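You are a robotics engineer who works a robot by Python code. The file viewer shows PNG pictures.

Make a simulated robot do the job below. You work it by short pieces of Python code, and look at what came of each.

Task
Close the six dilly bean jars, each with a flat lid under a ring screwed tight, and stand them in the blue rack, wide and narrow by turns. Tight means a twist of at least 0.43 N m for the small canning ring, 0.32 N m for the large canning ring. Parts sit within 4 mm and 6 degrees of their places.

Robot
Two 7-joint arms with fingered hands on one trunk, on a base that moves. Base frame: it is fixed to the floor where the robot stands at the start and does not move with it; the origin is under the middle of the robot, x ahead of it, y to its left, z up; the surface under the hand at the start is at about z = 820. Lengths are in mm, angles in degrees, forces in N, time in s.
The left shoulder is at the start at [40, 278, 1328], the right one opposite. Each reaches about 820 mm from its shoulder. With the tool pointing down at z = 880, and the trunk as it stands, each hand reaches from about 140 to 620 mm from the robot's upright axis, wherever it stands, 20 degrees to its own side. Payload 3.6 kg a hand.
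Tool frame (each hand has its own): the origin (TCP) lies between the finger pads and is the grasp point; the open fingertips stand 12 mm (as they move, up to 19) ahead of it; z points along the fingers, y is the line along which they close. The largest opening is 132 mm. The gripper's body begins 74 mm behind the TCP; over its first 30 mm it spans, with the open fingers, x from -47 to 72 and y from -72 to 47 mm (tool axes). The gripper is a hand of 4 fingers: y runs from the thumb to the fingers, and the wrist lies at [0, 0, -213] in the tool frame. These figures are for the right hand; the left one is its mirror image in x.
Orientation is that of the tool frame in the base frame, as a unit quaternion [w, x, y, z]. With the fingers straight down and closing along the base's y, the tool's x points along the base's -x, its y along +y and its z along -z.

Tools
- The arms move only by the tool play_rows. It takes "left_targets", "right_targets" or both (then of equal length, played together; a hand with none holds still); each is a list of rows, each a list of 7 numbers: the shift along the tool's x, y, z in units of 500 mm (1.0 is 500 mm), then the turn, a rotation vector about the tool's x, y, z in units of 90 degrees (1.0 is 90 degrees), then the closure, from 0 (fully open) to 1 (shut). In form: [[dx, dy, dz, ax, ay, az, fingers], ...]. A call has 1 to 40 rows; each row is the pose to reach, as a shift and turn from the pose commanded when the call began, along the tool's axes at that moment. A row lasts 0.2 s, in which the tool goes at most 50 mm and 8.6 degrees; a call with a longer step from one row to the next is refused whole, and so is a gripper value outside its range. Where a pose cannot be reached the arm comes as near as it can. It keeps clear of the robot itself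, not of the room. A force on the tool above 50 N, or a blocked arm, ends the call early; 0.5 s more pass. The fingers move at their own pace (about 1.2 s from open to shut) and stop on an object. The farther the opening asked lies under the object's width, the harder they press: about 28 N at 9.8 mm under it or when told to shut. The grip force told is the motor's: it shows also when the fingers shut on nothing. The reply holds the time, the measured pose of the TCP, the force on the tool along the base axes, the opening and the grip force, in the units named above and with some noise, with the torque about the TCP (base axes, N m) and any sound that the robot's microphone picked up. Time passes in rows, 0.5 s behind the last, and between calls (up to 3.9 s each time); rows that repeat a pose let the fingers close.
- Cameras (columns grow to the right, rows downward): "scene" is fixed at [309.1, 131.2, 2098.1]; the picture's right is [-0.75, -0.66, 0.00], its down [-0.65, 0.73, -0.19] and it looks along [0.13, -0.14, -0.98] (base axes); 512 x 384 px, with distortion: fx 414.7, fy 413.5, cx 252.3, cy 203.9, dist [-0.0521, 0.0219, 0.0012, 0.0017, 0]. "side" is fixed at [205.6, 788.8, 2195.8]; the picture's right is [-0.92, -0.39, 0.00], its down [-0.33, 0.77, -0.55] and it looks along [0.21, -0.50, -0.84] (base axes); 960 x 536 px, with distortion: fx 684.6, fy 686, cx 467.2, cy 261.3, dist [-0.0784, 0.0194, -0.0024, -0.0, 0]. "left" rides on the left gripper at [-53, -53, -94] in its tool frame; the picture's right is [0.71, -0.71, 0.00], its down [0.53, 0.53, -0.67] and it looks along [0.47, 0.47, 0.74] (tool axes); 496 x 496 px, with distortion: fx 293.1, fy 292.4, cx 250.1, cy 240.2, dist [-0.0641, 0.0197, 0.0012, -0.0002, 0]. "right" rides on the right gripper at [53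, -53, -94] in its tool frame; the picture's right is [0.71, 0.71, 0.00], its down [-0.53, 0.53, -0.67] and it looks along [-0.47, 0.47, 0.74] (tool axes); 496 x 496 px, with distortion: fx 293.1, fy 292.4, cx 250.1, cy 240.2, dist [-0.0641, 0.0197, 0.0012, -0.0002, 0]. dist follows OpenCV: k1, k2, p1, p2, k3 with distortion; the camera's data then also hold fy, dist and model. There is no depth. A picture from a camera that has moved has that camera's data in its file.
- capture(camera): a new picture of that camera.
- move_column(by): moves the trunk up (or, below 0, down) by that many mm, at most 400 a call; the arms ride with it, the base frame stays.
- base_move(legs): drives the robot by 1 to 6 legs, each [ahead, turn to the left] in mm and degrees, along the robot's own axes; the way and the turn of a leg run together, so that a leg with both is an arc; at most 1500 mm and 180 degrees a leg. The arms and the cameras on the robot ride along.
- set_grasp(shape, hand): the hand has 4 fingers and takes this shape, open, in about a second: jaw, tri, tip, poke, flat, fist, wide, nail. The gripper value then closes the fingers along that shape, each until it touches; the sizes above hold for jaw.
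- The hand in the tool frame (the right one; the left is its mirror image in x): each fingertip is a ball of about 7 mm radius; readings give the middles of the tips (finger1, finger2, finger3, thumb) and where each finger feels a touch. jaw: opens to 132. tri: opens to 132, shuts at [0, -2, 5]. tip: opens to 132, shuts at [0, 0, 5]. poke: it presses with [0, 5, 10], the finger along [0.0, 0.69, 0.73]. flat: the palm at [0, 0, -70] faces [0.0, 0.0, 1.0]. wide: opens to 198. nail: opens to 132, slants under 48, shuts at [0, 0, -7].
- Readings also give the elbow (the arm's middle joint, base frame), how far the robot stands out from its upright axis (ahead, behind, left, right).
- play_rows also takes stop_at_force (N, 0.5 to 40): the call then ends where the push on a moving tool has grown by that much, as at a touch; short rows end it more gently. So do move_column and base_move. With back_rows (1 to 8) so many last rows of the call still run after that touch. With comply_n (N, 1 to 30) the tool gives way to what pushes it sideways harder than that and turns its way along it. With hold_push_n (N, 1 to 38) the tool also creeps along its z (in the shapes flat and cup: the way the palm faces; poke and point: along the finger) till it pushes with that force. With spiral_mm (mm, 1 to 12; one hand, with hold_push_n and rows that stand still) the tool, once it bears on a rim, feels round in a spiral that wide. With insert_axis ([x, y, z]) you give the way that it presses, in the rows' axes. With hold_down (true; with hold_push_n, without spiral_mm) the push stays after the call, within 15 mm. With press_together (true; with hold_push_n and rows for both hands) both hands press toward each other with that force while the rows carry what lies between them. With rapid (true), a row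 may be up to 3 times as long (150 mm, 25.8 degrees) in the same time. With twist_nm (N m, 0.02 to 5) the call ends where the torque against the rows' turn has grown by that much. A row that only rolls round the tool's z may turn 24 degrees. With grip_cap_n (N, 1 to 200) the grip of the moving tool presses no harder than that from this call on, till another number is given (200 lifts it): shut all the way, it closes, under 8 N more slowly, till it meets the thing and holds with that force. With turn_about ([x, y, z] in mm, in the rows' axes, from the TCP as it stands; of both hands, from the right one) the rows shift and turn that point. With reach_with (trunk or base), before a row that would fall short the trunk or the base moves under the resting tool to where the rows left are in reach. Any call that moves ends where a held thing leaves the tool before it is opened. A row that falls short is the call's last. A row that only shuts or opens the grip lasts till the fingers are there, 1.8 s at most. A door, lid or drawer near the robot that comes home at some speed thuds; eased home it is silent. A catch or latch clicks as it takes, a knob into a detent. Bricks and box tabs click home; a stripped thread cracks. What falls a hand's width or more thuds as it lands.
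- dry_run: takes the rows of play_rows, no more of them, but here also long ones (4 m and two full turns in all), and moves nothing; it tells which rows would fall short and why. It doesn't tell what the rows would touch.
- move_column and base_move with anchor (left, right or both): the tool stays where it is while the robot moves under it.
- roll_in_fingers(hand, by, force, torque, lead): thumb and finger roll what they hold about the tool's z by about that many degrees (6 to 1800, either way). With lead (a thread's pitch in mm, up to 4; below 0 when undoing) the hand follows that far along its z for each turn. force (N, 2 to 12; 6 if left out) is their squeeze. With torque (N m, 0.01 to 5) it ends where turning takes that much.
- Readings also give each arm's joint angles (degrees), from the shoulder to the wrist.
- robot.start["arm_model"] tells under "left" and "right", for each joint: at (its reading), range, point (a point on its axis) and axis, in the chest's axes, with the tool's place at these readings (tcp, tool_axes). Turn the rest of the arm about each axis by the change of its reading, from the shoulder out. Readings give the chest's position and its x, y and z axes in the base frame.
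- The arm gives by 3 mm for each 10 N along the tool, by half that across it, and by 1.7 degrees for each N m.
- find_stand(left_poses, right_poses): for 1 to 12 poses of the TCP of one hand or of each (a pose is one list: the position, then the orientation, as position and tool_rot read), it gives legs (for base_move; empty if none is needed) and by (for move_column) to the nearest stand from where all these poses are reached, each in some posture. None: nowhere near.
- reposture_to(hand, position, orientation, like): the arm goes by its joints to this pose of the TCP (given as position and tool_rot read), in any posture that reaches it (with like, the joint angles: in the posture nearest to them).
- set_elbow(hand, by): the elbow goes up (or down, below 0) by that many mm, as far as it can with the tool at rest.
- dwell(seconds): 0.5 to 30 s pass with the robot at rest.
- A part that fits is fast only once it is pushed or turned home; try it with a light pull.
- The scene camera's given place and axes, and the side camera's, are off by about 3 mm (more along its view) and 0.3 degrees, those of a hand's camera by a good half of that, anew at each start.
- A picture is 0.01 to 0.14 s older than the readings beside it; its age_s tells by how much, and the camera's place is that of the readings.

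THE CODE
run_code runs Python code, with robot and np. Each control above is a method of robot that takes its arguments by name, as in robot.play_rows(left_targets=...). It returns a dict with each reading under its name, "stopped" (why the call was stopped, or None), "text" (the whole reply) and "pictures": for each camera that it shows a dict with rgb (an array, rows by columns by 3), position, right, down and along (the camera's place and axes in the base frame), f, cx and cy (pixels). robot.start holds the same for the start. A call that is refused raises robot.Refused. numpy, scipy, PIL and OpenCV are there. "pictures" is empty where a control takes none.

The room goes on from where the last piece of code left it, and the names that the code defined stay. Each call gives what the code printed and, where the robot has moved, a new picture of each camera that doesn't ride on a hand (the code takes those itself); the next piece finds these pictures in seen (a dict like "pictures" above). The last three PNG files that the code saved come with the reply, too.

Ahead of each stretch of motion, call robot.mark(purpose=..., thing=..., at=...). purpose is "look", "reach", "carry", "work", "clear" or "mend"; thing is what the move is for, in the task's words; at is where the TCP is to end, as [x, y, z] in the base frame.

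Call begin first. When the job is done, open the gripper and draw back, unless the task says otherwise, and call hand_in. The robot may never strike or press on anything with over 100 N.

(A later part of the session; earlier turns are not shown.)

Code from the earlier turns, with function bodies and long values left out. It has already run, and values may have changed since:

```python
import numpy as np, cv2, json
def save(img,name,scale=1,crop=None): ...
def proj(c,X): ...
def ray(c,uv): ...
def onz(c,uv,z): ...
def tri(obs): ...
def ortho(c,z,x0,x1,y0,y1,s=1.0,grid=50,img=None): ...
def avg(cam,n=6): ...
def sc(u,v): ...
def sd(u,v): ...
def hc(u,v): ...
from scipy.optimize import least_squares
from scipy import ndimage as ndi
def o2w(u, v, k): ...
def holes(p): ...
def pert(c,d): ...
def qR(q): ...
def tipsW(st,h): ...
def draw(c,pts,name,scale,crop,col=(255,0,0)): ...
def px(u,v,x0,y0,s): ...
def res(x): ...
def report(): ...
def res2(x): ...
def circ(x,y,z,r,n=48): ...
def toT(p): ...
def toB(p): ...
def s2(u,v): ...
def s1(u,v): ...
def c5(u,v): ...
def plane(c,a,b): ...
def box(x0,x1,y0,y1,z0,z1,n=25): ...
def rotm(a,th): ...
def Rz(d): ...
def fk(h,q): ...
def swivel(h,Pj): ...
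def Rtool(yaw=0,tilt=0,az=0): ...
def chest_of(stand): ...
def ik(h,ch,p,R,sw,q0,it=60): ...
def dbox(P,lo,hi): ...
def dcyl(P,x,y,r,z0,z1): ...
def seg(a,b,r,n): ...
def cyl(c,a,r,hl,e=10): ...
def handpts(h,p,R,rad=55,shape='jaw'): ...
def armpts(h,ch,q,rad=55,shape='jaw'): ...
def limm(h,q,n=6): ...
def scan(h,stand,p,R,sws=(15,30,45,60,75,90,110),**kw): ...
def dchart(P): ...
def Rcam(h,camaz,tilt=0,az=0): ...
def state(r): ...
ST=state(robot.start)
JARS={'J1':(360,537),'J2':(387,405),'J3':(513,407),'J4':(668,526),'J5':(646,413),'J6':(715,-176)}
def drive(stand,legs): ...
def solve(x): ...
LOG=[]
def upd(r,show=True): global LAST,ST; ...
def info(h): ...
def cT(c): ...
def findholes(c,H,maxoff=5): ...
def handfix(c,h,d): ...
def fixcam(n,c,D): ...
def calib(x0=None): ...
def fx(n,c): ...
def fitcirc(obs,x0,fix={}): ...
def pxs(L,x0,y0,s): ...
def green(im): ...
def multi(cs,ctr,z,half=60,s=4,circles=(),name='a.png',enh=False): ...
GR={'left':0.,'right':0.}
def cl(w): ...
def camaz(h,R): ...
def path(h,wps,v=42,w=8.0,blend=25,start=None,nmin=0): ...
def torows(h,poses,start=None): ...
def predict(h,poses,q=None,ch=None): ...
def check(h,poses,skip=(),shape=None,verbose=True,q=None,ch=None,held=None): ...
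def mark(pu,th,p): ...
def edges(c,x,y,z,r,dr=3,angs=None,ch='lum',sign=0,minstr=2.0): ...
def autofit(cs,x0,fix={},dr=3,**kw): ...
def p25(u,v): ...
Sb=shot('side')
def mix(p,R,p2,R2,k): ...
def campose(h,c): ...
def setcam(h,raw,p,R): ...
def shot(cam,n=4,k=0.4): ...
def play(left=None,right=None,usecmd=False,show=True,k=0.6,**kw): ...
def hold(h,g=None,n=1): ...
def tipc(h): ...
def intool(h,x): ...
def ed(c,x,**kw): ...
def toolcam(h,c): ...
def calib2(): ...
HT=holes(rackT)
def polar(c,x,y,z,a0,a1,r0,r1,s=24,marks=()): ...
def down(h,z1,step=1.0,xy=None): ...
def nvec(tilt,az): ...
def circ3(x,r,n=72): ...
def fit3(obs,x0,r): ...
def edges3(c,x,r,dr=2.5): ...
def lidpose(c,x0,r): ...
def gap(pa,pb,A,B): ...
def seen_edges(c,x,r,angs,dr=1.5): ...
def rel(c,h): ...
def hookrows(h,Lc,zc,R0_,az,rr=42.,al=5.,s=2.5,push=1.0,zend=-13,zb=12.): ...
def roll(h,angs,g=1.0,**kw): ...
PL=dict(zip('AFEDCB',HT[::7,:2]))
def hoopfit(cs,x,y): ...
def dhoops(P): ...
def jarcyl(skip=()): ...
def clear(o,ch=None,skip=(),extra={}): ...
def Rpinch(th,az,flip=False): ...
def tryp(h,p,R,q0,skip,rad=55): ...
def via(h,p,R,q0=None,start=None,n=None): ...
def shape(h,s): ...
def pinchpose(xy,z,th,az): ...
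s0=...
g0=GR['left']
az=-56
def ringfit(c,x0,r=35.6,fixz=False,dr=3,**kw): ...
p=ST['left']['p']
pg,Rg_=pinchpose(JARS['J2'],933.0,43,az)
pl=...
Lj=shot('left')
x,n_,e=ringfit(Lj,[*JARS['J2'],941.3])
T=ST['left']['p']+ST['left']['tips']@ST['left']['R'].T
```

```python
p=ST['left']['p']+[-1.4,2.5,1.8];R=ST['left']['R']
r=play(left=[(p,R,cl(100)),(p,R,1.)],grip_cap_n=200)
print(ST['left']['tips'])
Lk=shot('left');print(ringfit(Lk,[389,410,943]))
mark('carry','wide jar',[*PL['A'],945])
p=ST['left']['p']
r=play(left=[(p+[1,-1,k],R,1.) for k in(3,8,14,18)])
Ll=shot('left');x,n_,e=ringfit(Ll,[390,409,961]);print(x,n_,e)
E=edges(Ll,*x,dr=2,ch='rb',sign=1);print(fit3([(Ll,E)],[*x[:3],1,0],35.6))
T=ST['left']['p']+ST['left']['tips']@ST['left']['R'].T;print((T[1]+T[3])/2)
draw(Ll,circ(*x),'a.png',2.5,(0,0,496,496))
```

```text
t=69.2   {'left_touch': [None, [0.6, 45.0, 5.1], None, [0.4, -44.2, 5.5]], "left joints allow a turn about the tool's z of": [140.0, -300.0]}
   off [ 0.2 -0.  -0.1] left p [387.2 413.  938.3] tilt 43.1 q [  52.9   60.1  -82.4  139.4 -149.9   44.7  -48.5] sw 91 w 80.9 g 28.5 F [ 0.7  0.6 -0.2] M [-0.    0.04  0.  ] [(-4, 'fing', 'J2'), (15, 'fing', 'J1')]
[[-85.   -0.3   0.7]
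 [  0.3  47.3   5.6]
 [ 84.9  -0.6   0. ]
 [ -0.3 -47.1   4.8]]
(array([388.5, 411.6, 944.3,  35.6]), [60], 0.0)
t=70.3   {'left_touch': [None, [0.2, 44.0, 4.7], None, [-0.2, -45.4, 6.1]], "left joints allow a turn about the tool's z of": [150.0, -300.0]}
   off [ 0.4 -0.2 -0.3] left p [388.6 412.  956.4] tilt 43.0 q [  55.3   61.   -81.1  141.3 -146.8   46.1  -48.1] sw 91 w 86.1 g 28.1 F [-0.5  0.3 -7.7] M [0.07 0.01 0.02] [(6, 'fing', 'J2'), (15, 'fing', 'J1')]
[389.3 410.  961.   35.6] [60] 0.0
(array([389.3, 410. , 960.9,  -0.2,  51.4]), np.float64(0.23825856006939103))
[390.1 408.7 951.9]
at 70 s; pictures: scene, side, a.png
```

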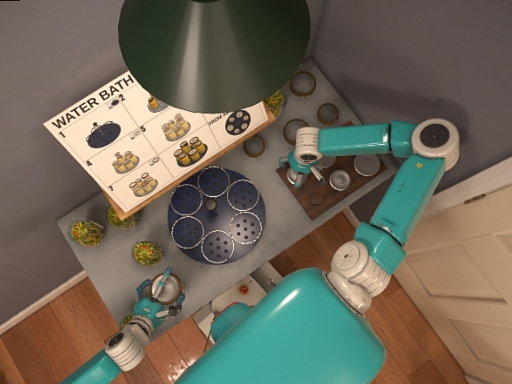

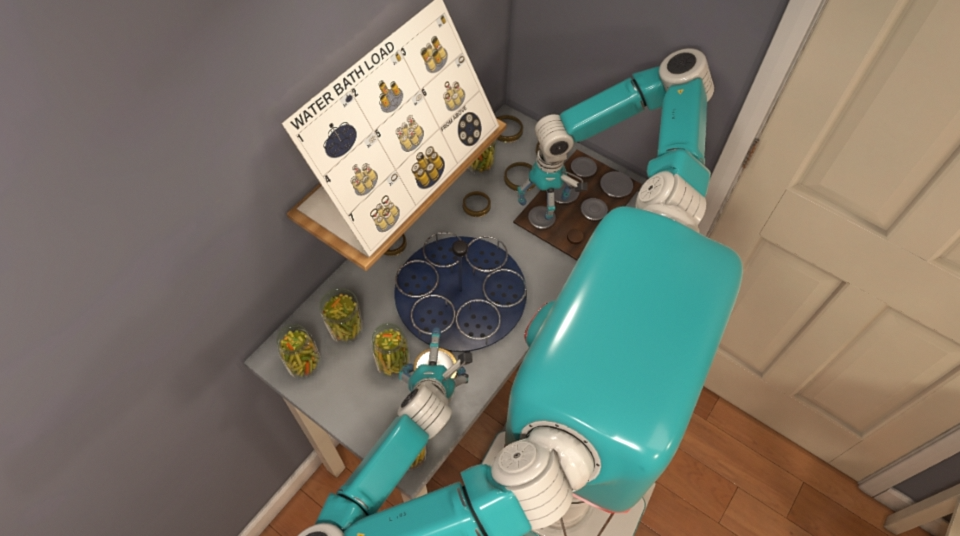

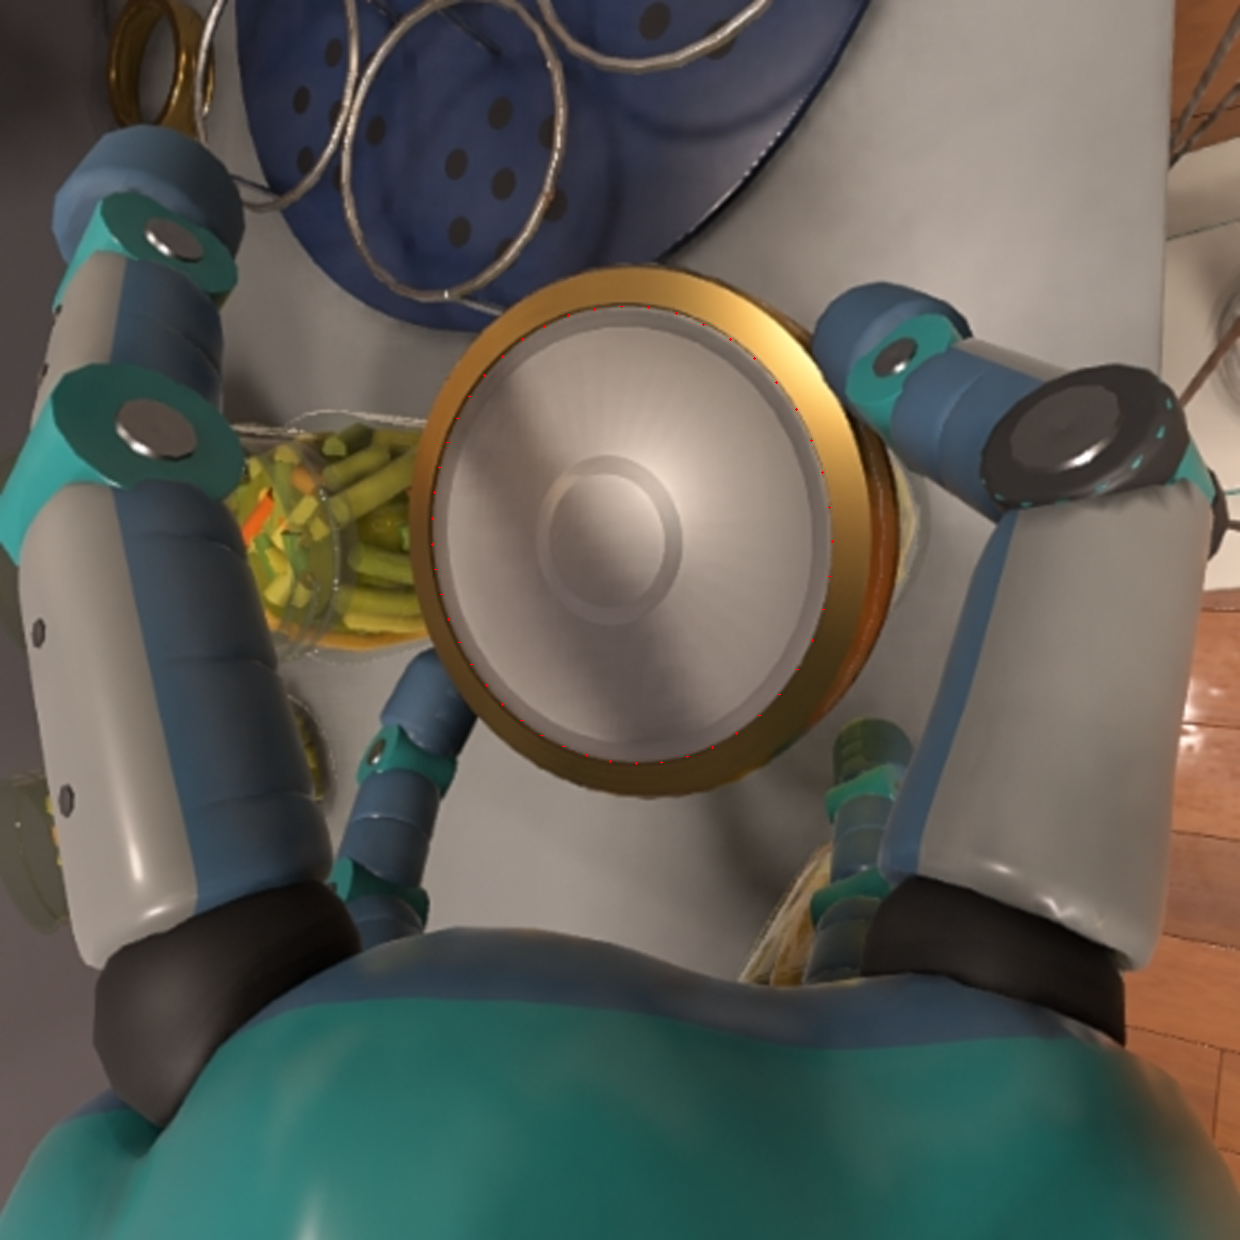

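```python
print(ST['left']['tips'])
p=ST['left']['p'];R=ST['left']['R'];offT=R.T@(np.r_[x[:3]]-p)   # ring top centre in the tool
def jarpose(xy,ztop,R): return np.r_[xy,ztop]-R@offT
Ra_=Rpinch(43,-37);zt=996
wp=[(jarpose([398,392],980,Rpinch(43,-54)),Rpinch(43,-54),None),(jarpose([425,340],zt+1,Rpinch(43,-48)),Rpinch(43,-48),None),(jarpose([505,280],zt+1,Rpinch(43,-40)),Rpinch(43,-40),None),(jarpose(PL['A'],zt,Ra_),Ra_,None)]
pl=path('left',wp,v=22,blend=8)
b=check('left',[(a,b_,cl(82)) for a,b_,_ in pl],skip=('J2',),held=(39,-117,5))
b=check('left',[(pl[-1][0]-[0,0,k],Ra_,cl(82)) for k in range(0,48,6)],skip=('J2',),q=b[-1][0])
```

```text
[[-75.3   0.2   4.2]
 [ -0.3  47.2   4.9]
 [ 75.5   0.6   3.8]
 [  0.6 -48.    6. ]]
left 15 rows; end q [  73.    16.3  -72.6   90.5 -138.5   58.9  -40. ] sw 79 lim 3 err 0.000 [(9, ('held', 'hoops'), 13), (16, ('fing', 'knob'), 11), (19, ('cam', 'shelf'), 14), (20, ('body', 'shelf'), 14), (21, ('fing', 'J1'), 0)]
left 8 rows; end q [  69.3   14.7  -75.3   87.1 -142.6   55.   -39.7] sw 78 lim 21 err 0.000 [(19, ('cam', 'shelf'), 0), (20, ('body', 'shelf'), 0), (21, ('fing', 'knob'), 2), (29, ('fing', 'hoops'), 7), (31, ('cam', 'chart'), 0)]
at 70 s; pictures: none, as the robot has not moved
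```

```python
before=ST
r=upd(robot.dwell(seconds=0.5));info('left');print(ST['left']['tips'])
for o in('left','right'): ST[o]['p'],ST[o]['R']=mix(before[o]['p'],before[o]['R'],ST[o]['p'],ST[o]['R'],.35)
Lm=shot('left');x,n_,e=ringfit(Lm,[390,409,961]);E=edges(Lm,*x,dr=2,ch='rb',sign=1);print(fit3([(Lm,E)],[*x[:3],1,0],35.6))
save(Lm['rgb'],'a.png',2)
```

```text
t=70.8   {'left_mean force': [0.13, -0.22, -6.95], 'left_touch': [None, [0.1, 44.8, 5.4], None, [-0.1, -45.2, 5.6]], 'right_mean force': [-0.06, 0.09, 0.27]}
left p [388.9 411.8 956.2] tilt 43.0 q [  55.3   61.   -81.1  141.2 -146.8   46.1  -48.1] sw 91 w 86.1 g 28.1 F [ 0.7  0.5 -6.2] M [-0.    0.02 -0.02] [(6, 'fing', 'J2'), (15, 'fing', 'J1')]
[[-75.3   0.2   4.2]
 [ -0.3  47.2   4.9]
 [ 75.5   0.6   3.8]
 [  0.6 -48.    6. ]]
(array([389.4, 409.8, 960.7,   0.3, -87.9]), np.float64(0.21206779203915319))
at 71 s; pictures: scene, side, a.png
```

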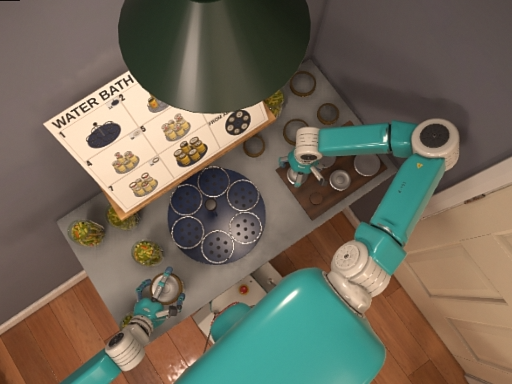

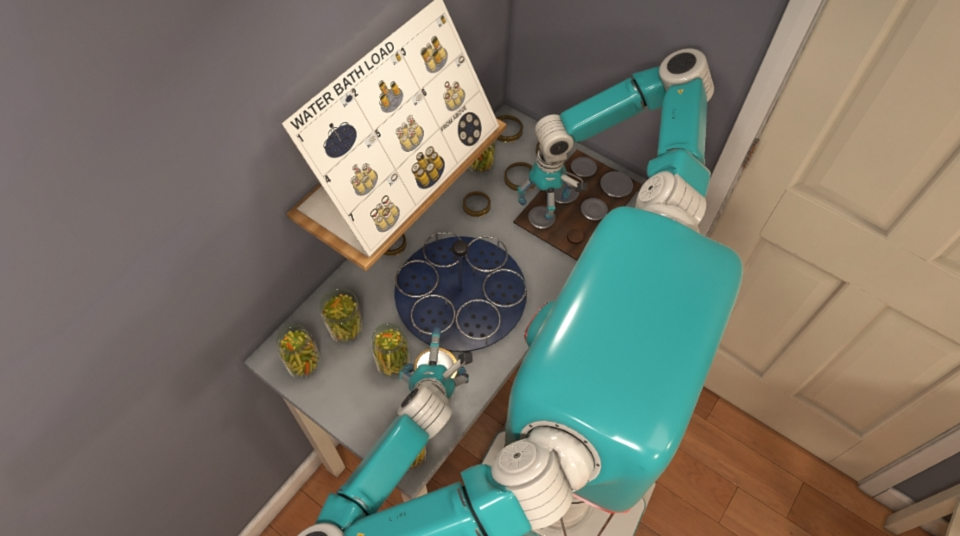

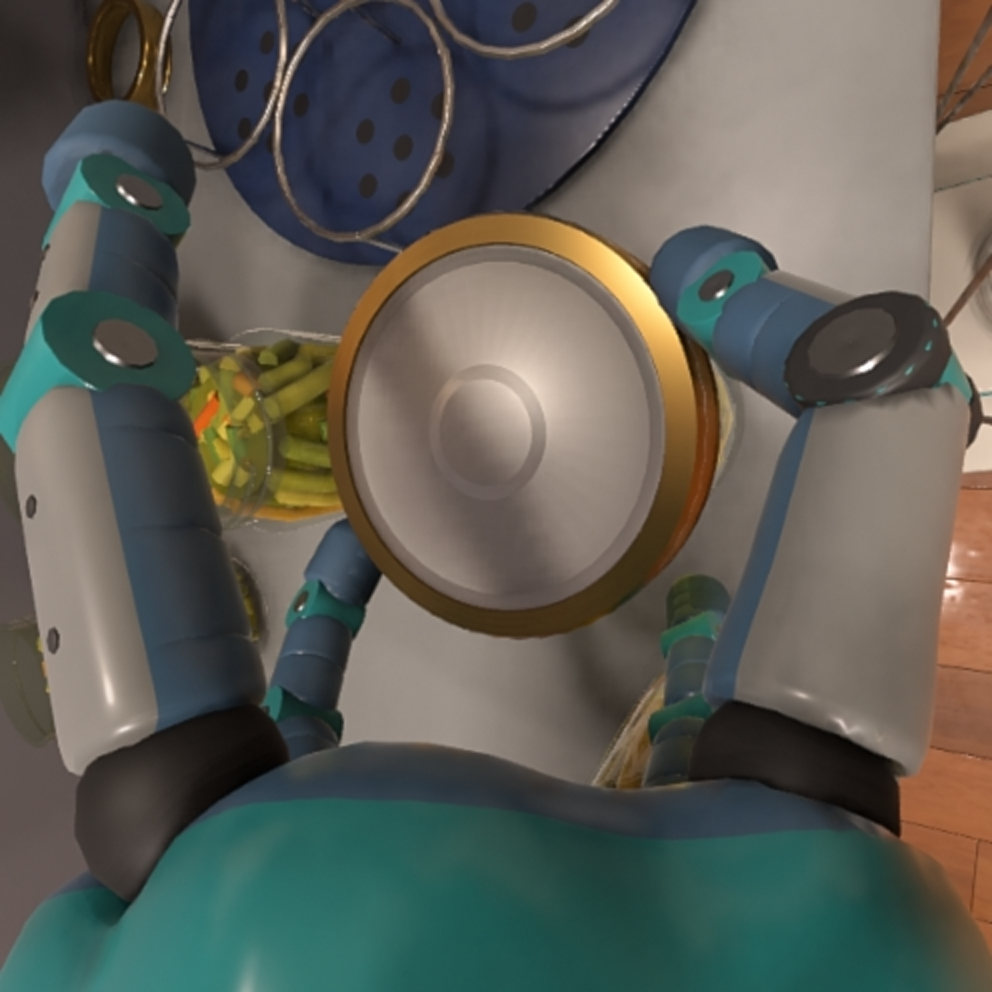

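```python
p=ST['left']['p'];R=ST['left']['R'];offT=R.T@(np.r_[x[:3]]-p)
wp=[(jarpose([400,390],980,Rpinch(43,-54)),Rpinch(43,-54),None),(jarpose([425,340],zt+1,Rpinch(43,-48)),Rpinch(43,-48),None),(jarpose([505,282],zt+1,Rpinch(43,-40)),Rpinch(43,-40),None),(jarpose(PL['A'],zt,Ra_),Ra_,None)]
r=play(left=path('left',wp,v=22,blend=8))
Ln=shot('left');xr,n_,e=ringfit(Ln,[*PL['A'],zt]);E=edges(Ln,*xr,dr=2,ch='rb',sign=1);print(xr,fit3([(Ln,E)],[*xr[:3],1,0],35.6))
def rackoff(c,maxoff=6):
    ob=findholes(c,HT,maxoff);D=np.array([onz(c,uv,HT[i,2])[0][:2]-HT[i,:2] for i,uv in ob]);return len(ob),(np.median(D,0) if len(ob) else None),(D.std(0) if len(ob) else None),[i//7 for i,_ in ob]
print(rackoff(Ln))
draw(Ln,np.vstack([HT,circ(*PL['A'],863.2,47.7),circ(*PL['B'],863.2,47.7)]),'a.png',2.5,(0,0,496,496))
```

```text
t=74.3   {'left_touch': [None, [0.8, 44.2, 5.2], None, [0.4, -45.5, 5.9]], "left joints allow a turn about the tool's z of": [180.0, -250.0]}
   off [-1.6  0.3 -2. ] left p [589.6 231.4 989.8] tilt 43.0 q [  72.5   16.5  -72.7   91.2 -139.    58.9  -39.7] sw 79 w 86.1 g 28.4 F [-0.6  0.7 -7.7] M [ 0.03 -0.   -0.01] [(20, 'fing', 'knob'), (20, 'body', 'shelf')]
[591.4 229.7 994.8  35.6] (array([591.4, 229.6, 994.9,   0.3, -39.9]), np.float64(0.3724432880480586))
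(6, array([1.2, 3. ]), array([0.1, 0.1]), [5, 5, 5, 5, 5, 5])
at 75 s; pictures: scene, side, a.png
```

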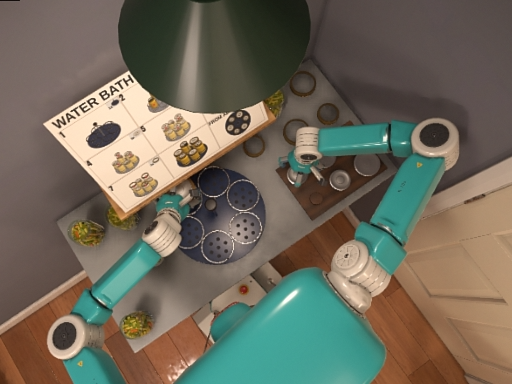

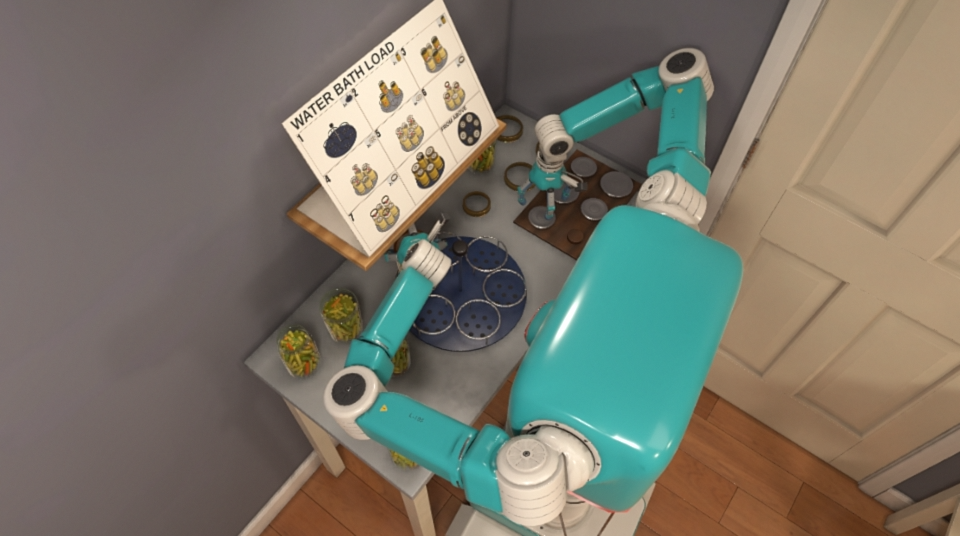

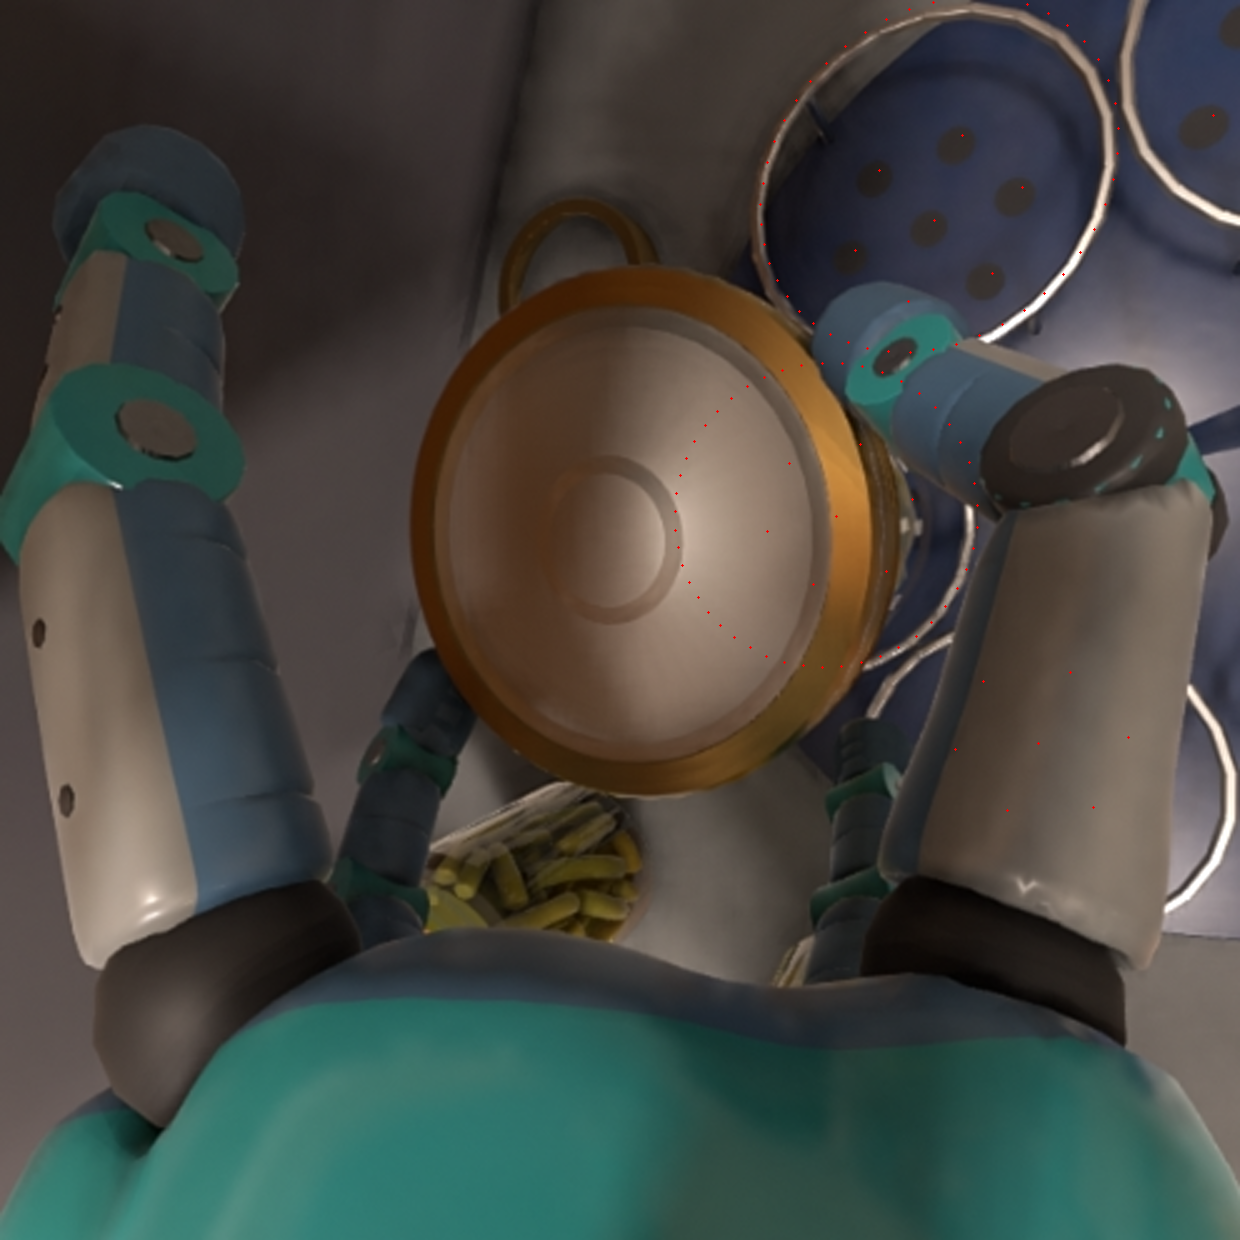

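```python
p=ST['left']['p'];R=Ra_;d=np.r_[PL['A']+[1.0,2.7]-xr[:2],0]
r=play(left=[(p+d*min(1,i/2)-[0,0,k],R,1.) for i,k in enumerate((3,9,17,26,33,38),1)])
Ln=shot('left');xr,n_,e=ringfit(Ln,[*PL['A'],957]);E=edges(Ln,*xr,dr=2,ch='rb',sign=1);print(xr,fit3([(Ln,E)],[*xr[:3],1,0],35.6))
print(rackoff(Ln))
draw(Ln,np.vstack([HT,circ(*PL['A'],863.2,47.7),circ(*PL['B'],863.2,47.7)]),'a.png',2.5,(0,0,496,496))
```

```text
t=76.3   {'left_touch': [None, [0.2, 43.7, 5.4], None, [-0.6, -44.7, 5.6]], "left joints allow a turn about the tool's z of": [160.0, -250.0]}
   off [ 1.   1.2 -0.8] left p [592.1 234.9 951.3] tilt 43.0 q [  69.    15.4  -75.1   87.9 -142.5   54.9  -39.9] sw 78 w 86.1 g 28.0 F [-0.6 -0.1 -7. ] M [ 0.02  0.03 -0.01] [(23, 'fing', 'knob'), (31, 'fing', 'hoops')]
[593.8 233.6 955.4  35.6] (array([593.8, 233.6, 955.5,   0.3, -24. ]), np.float64(0.4570951550309592))
(6, array([0.8, 3.7]), array([0.1, 0.1]), [5, 5, 5, 5, 5, 5])
at 77 s; pictures: scene, side, a.png
```

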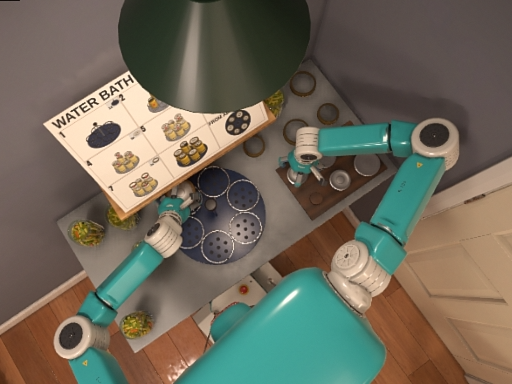

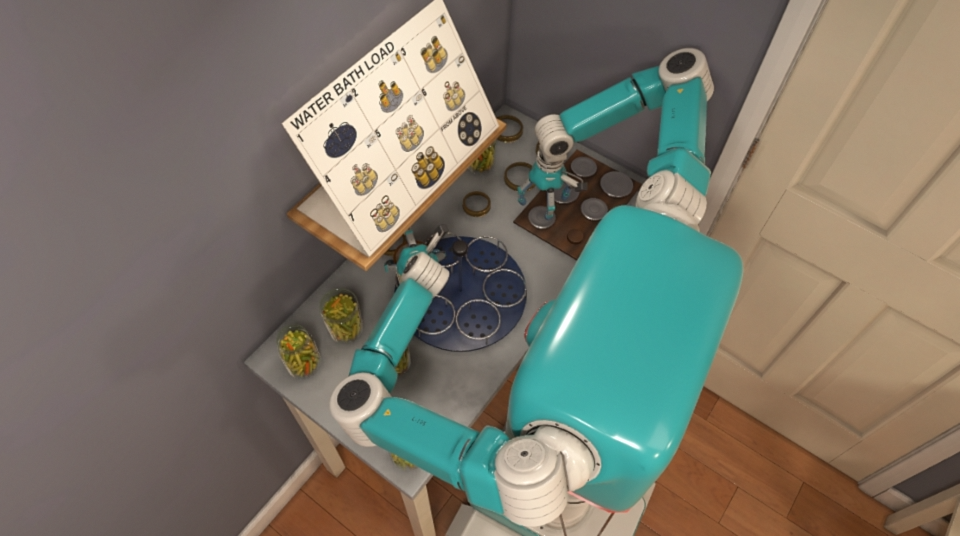

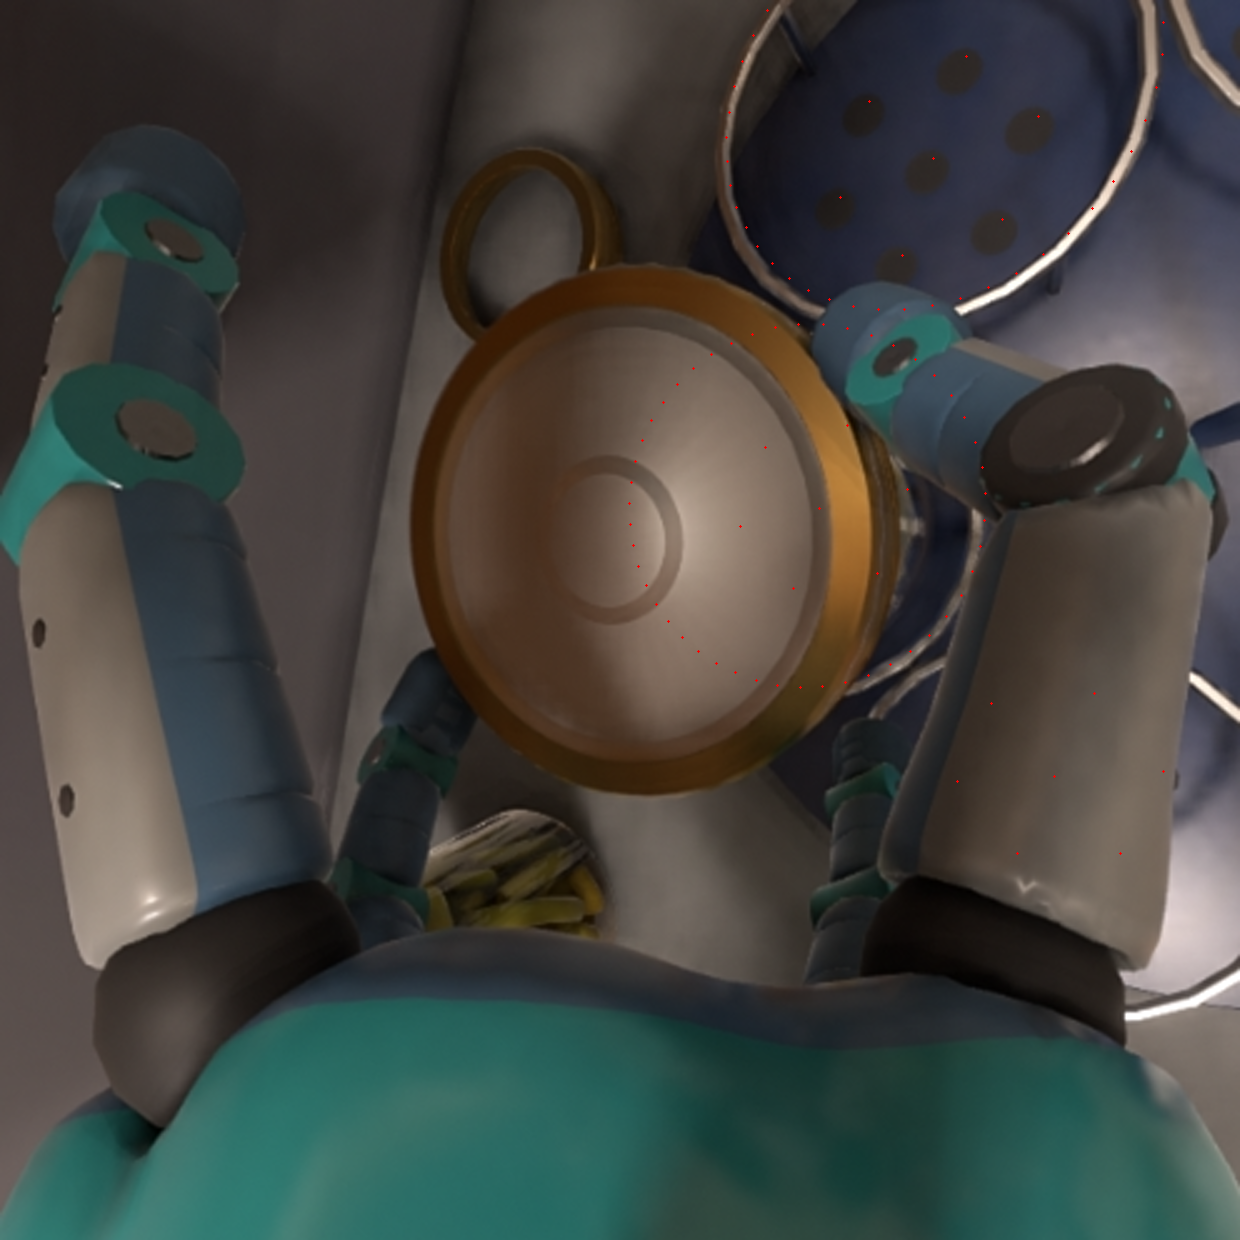

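```python
def hooppts(c,xy,dr=5):
    f=c['rgb'].astype(float);img=f.mean(2);E=[]
    for a in np.radians(np.arange(0,360,6)):
        rr=np.arange(47.7-dr,47.7+dr,.1);W=np.stack([xy[0]+rr*np.cos(a),xy[1]+rr*np.sin(a),np.full(len(rr),863.2)],1);uv=proj(c,W)
        if uv.min()<2 or uv.max()>493 or ((W[0]-c['position'])@c['along'])<40: continue
        ch_=np.stack([ndi.map_coordinates(f[...,k],[uv[:,1],uv[:,0]],order=1) for k in range(3)],1);pr=ndi.gaussian_filter1d(ch_[:,0],3);i=np.argmax(pr)
        ends=ch_[[0,-1]]
        if not(ends[:,2]>ends[:,0]+3).all(): continue   # blue plate on both sides
        base=max(pr[0],pr[-1])
        if pr[i]-base>25:
            w=np.clip(pr-base-.35*(pr[i]-base),0,None)>0;j=np.where(w)[0]
            if 10<j[-1]-j[0]<45: E.append(uv[(j[0]+j[-1])//2])
    return np.array(E)
def rackfit(c,name=None,sz=2.0):
    ob=findholes(c,HT,7);hp={k:hooppts(c,v) for k,v in PL.items()};hp={k:v for k,v in hp.items() if len(v)>3}
    def rs(d):
        r=[d[2]/sz,d[0]/10,d[1]/10]
        for i,uv in ob: r+=list((proj(c,HT[i]+d)[0]-uv)/.4)
        for k,E in hp.items():
            W=onz(c,E,863.2+d[2]);r+=list((np.linalg.norm(W[:,:2]-PL[k]-d[:2],axis=1)-47.7)/.6)
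        return np.array(r)
    s=least_squares(rs,np.zeros(3),loss='soft_l1');d=s.x
    print('rack seen off by',d,'holes',len(ob),'hoops',{k:len(v) for k,v in hp.items()},'med %.2f'%np.median(abs(s.fun)))
    if name: draw(c,np.vstack([HT+d]+[circ(*v,863.2,47.7)+d for v in PL.values()]),name,2.5,(0,0,496,496))
    return d
d=rackfit(Ln,'a.png');print('jar minus place',xr[:2]-PL['A']-d[:2],xr[2]-d[2])
```

```text
rack seen off by [ 0.9  3.5 -0.3] holes 6 hoops {'B': 12} med 0.13
jar minus place [0.8 0.3] 955.7801071118607
at 77 s; pictures: a.png
```

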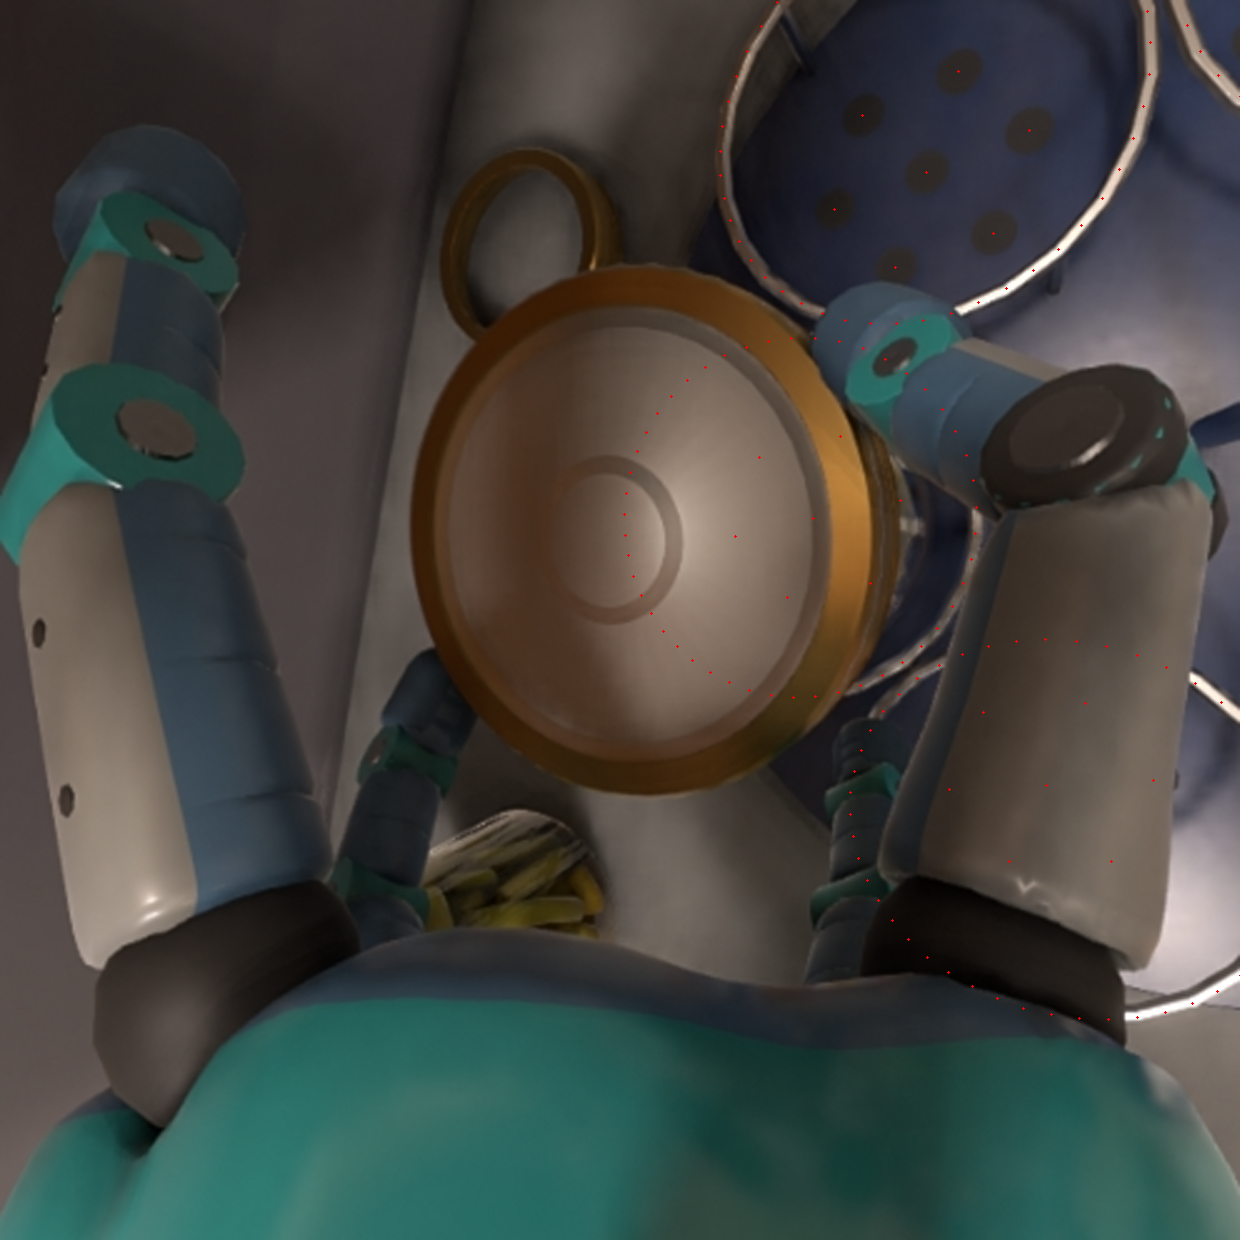

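```python
p=ST['left']['p']
r=play(left=down('left',940,1.3,xy=p[:2]+[-0.9,-0.3]),stop_at_force=6)
if r['stopped']:
    mark('clear','wide jar',ST['left']['p'])
    r=play(left=hold('left',cl(104)))
    Lo=shot('left');xr,n_,e=ringfit(Lo,[*PL['A']+[1,3],951]);E=edges(Lo,*xr,dr=2,ch='rb',sign=1);print(xr,fit3([(Lo,E)],[*xr[:3],1,0],35.6))
    d=rackfit(Lo,'a.png');print('jar minus place',xr[:2]-PL['A']-d[:2],xr[2]-d[2])
    ims=[multi([c],(730,174),838,55,5,[(730,174,28),(730,174,35)],None) for c in(Ln,Ll,fx('side',Sb['raw']))];save(np.hstack(ims),'b.png')
```

```text
t=79.1 STOP: stopped in row 8 (left hand): the force on the tool changed by as much as was asked; the commanded pose now lies on the row's line, as far along as the tool got {'left_touch': [None, [-0.4, 43.5, 4.6], None, [-0.2, -44.1, 6.3]], "left joints allow a turn about the tool's z of": [160.0, -250.0], 'stopped in row 8 (left hand)': "the force on the tool changed by as much as was asked; the commanded pose now lies on the row's line, as far along as the tool got"}
   off [-1.4  0.1  5.2] left p [590.  235.2 945.2] tilt 43.1 q [  68.5   15.2  -75.4   87.7 -143.2   54.6  -39.7] sw 78 w 86.4 g 27.5 F [-0.1  0.3 -3.3] M [-0.02 -0.    0.  ] [(23, 'fing', 'knob'), (28, 'fing', 'hoops')]
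t=80.4   {'left_mean force': [-0.14, 0.72, -0.52], 'right_mean force': [-0.02, 0.13, 0.12], "left joints allow a turn about the tool's z of": [160.0, -250.0]}
   off [ 0.2 -0.9 -0.5] left p [590.1 234.6 944.9] tilt 43.1 q [  68.5   15.   -75.4   87.3 -143.2   54.4  -39.8] sw 78 w 106.5 g 0.0 F [-0.   0.2  1.1] M [ 0.02 -0.01 -0.01] [(19, 'fing', 'knob'), (27, 'fing', 'hoops')]
[591.  233.3 950.7  35.6] (array([591. , 233.4, 950.8,  -0.6, -87. ]), np.float64(0.5665410752004415))
rack seen off by [-0.2  3.3 -1.2] holes 5 hoops {'A': 12, 'B': 9} med 0.27
jar minus place [-0.8  0.3] 951.9763415365558
at 80 s; pictures: scene, side, a.png, b.png
```

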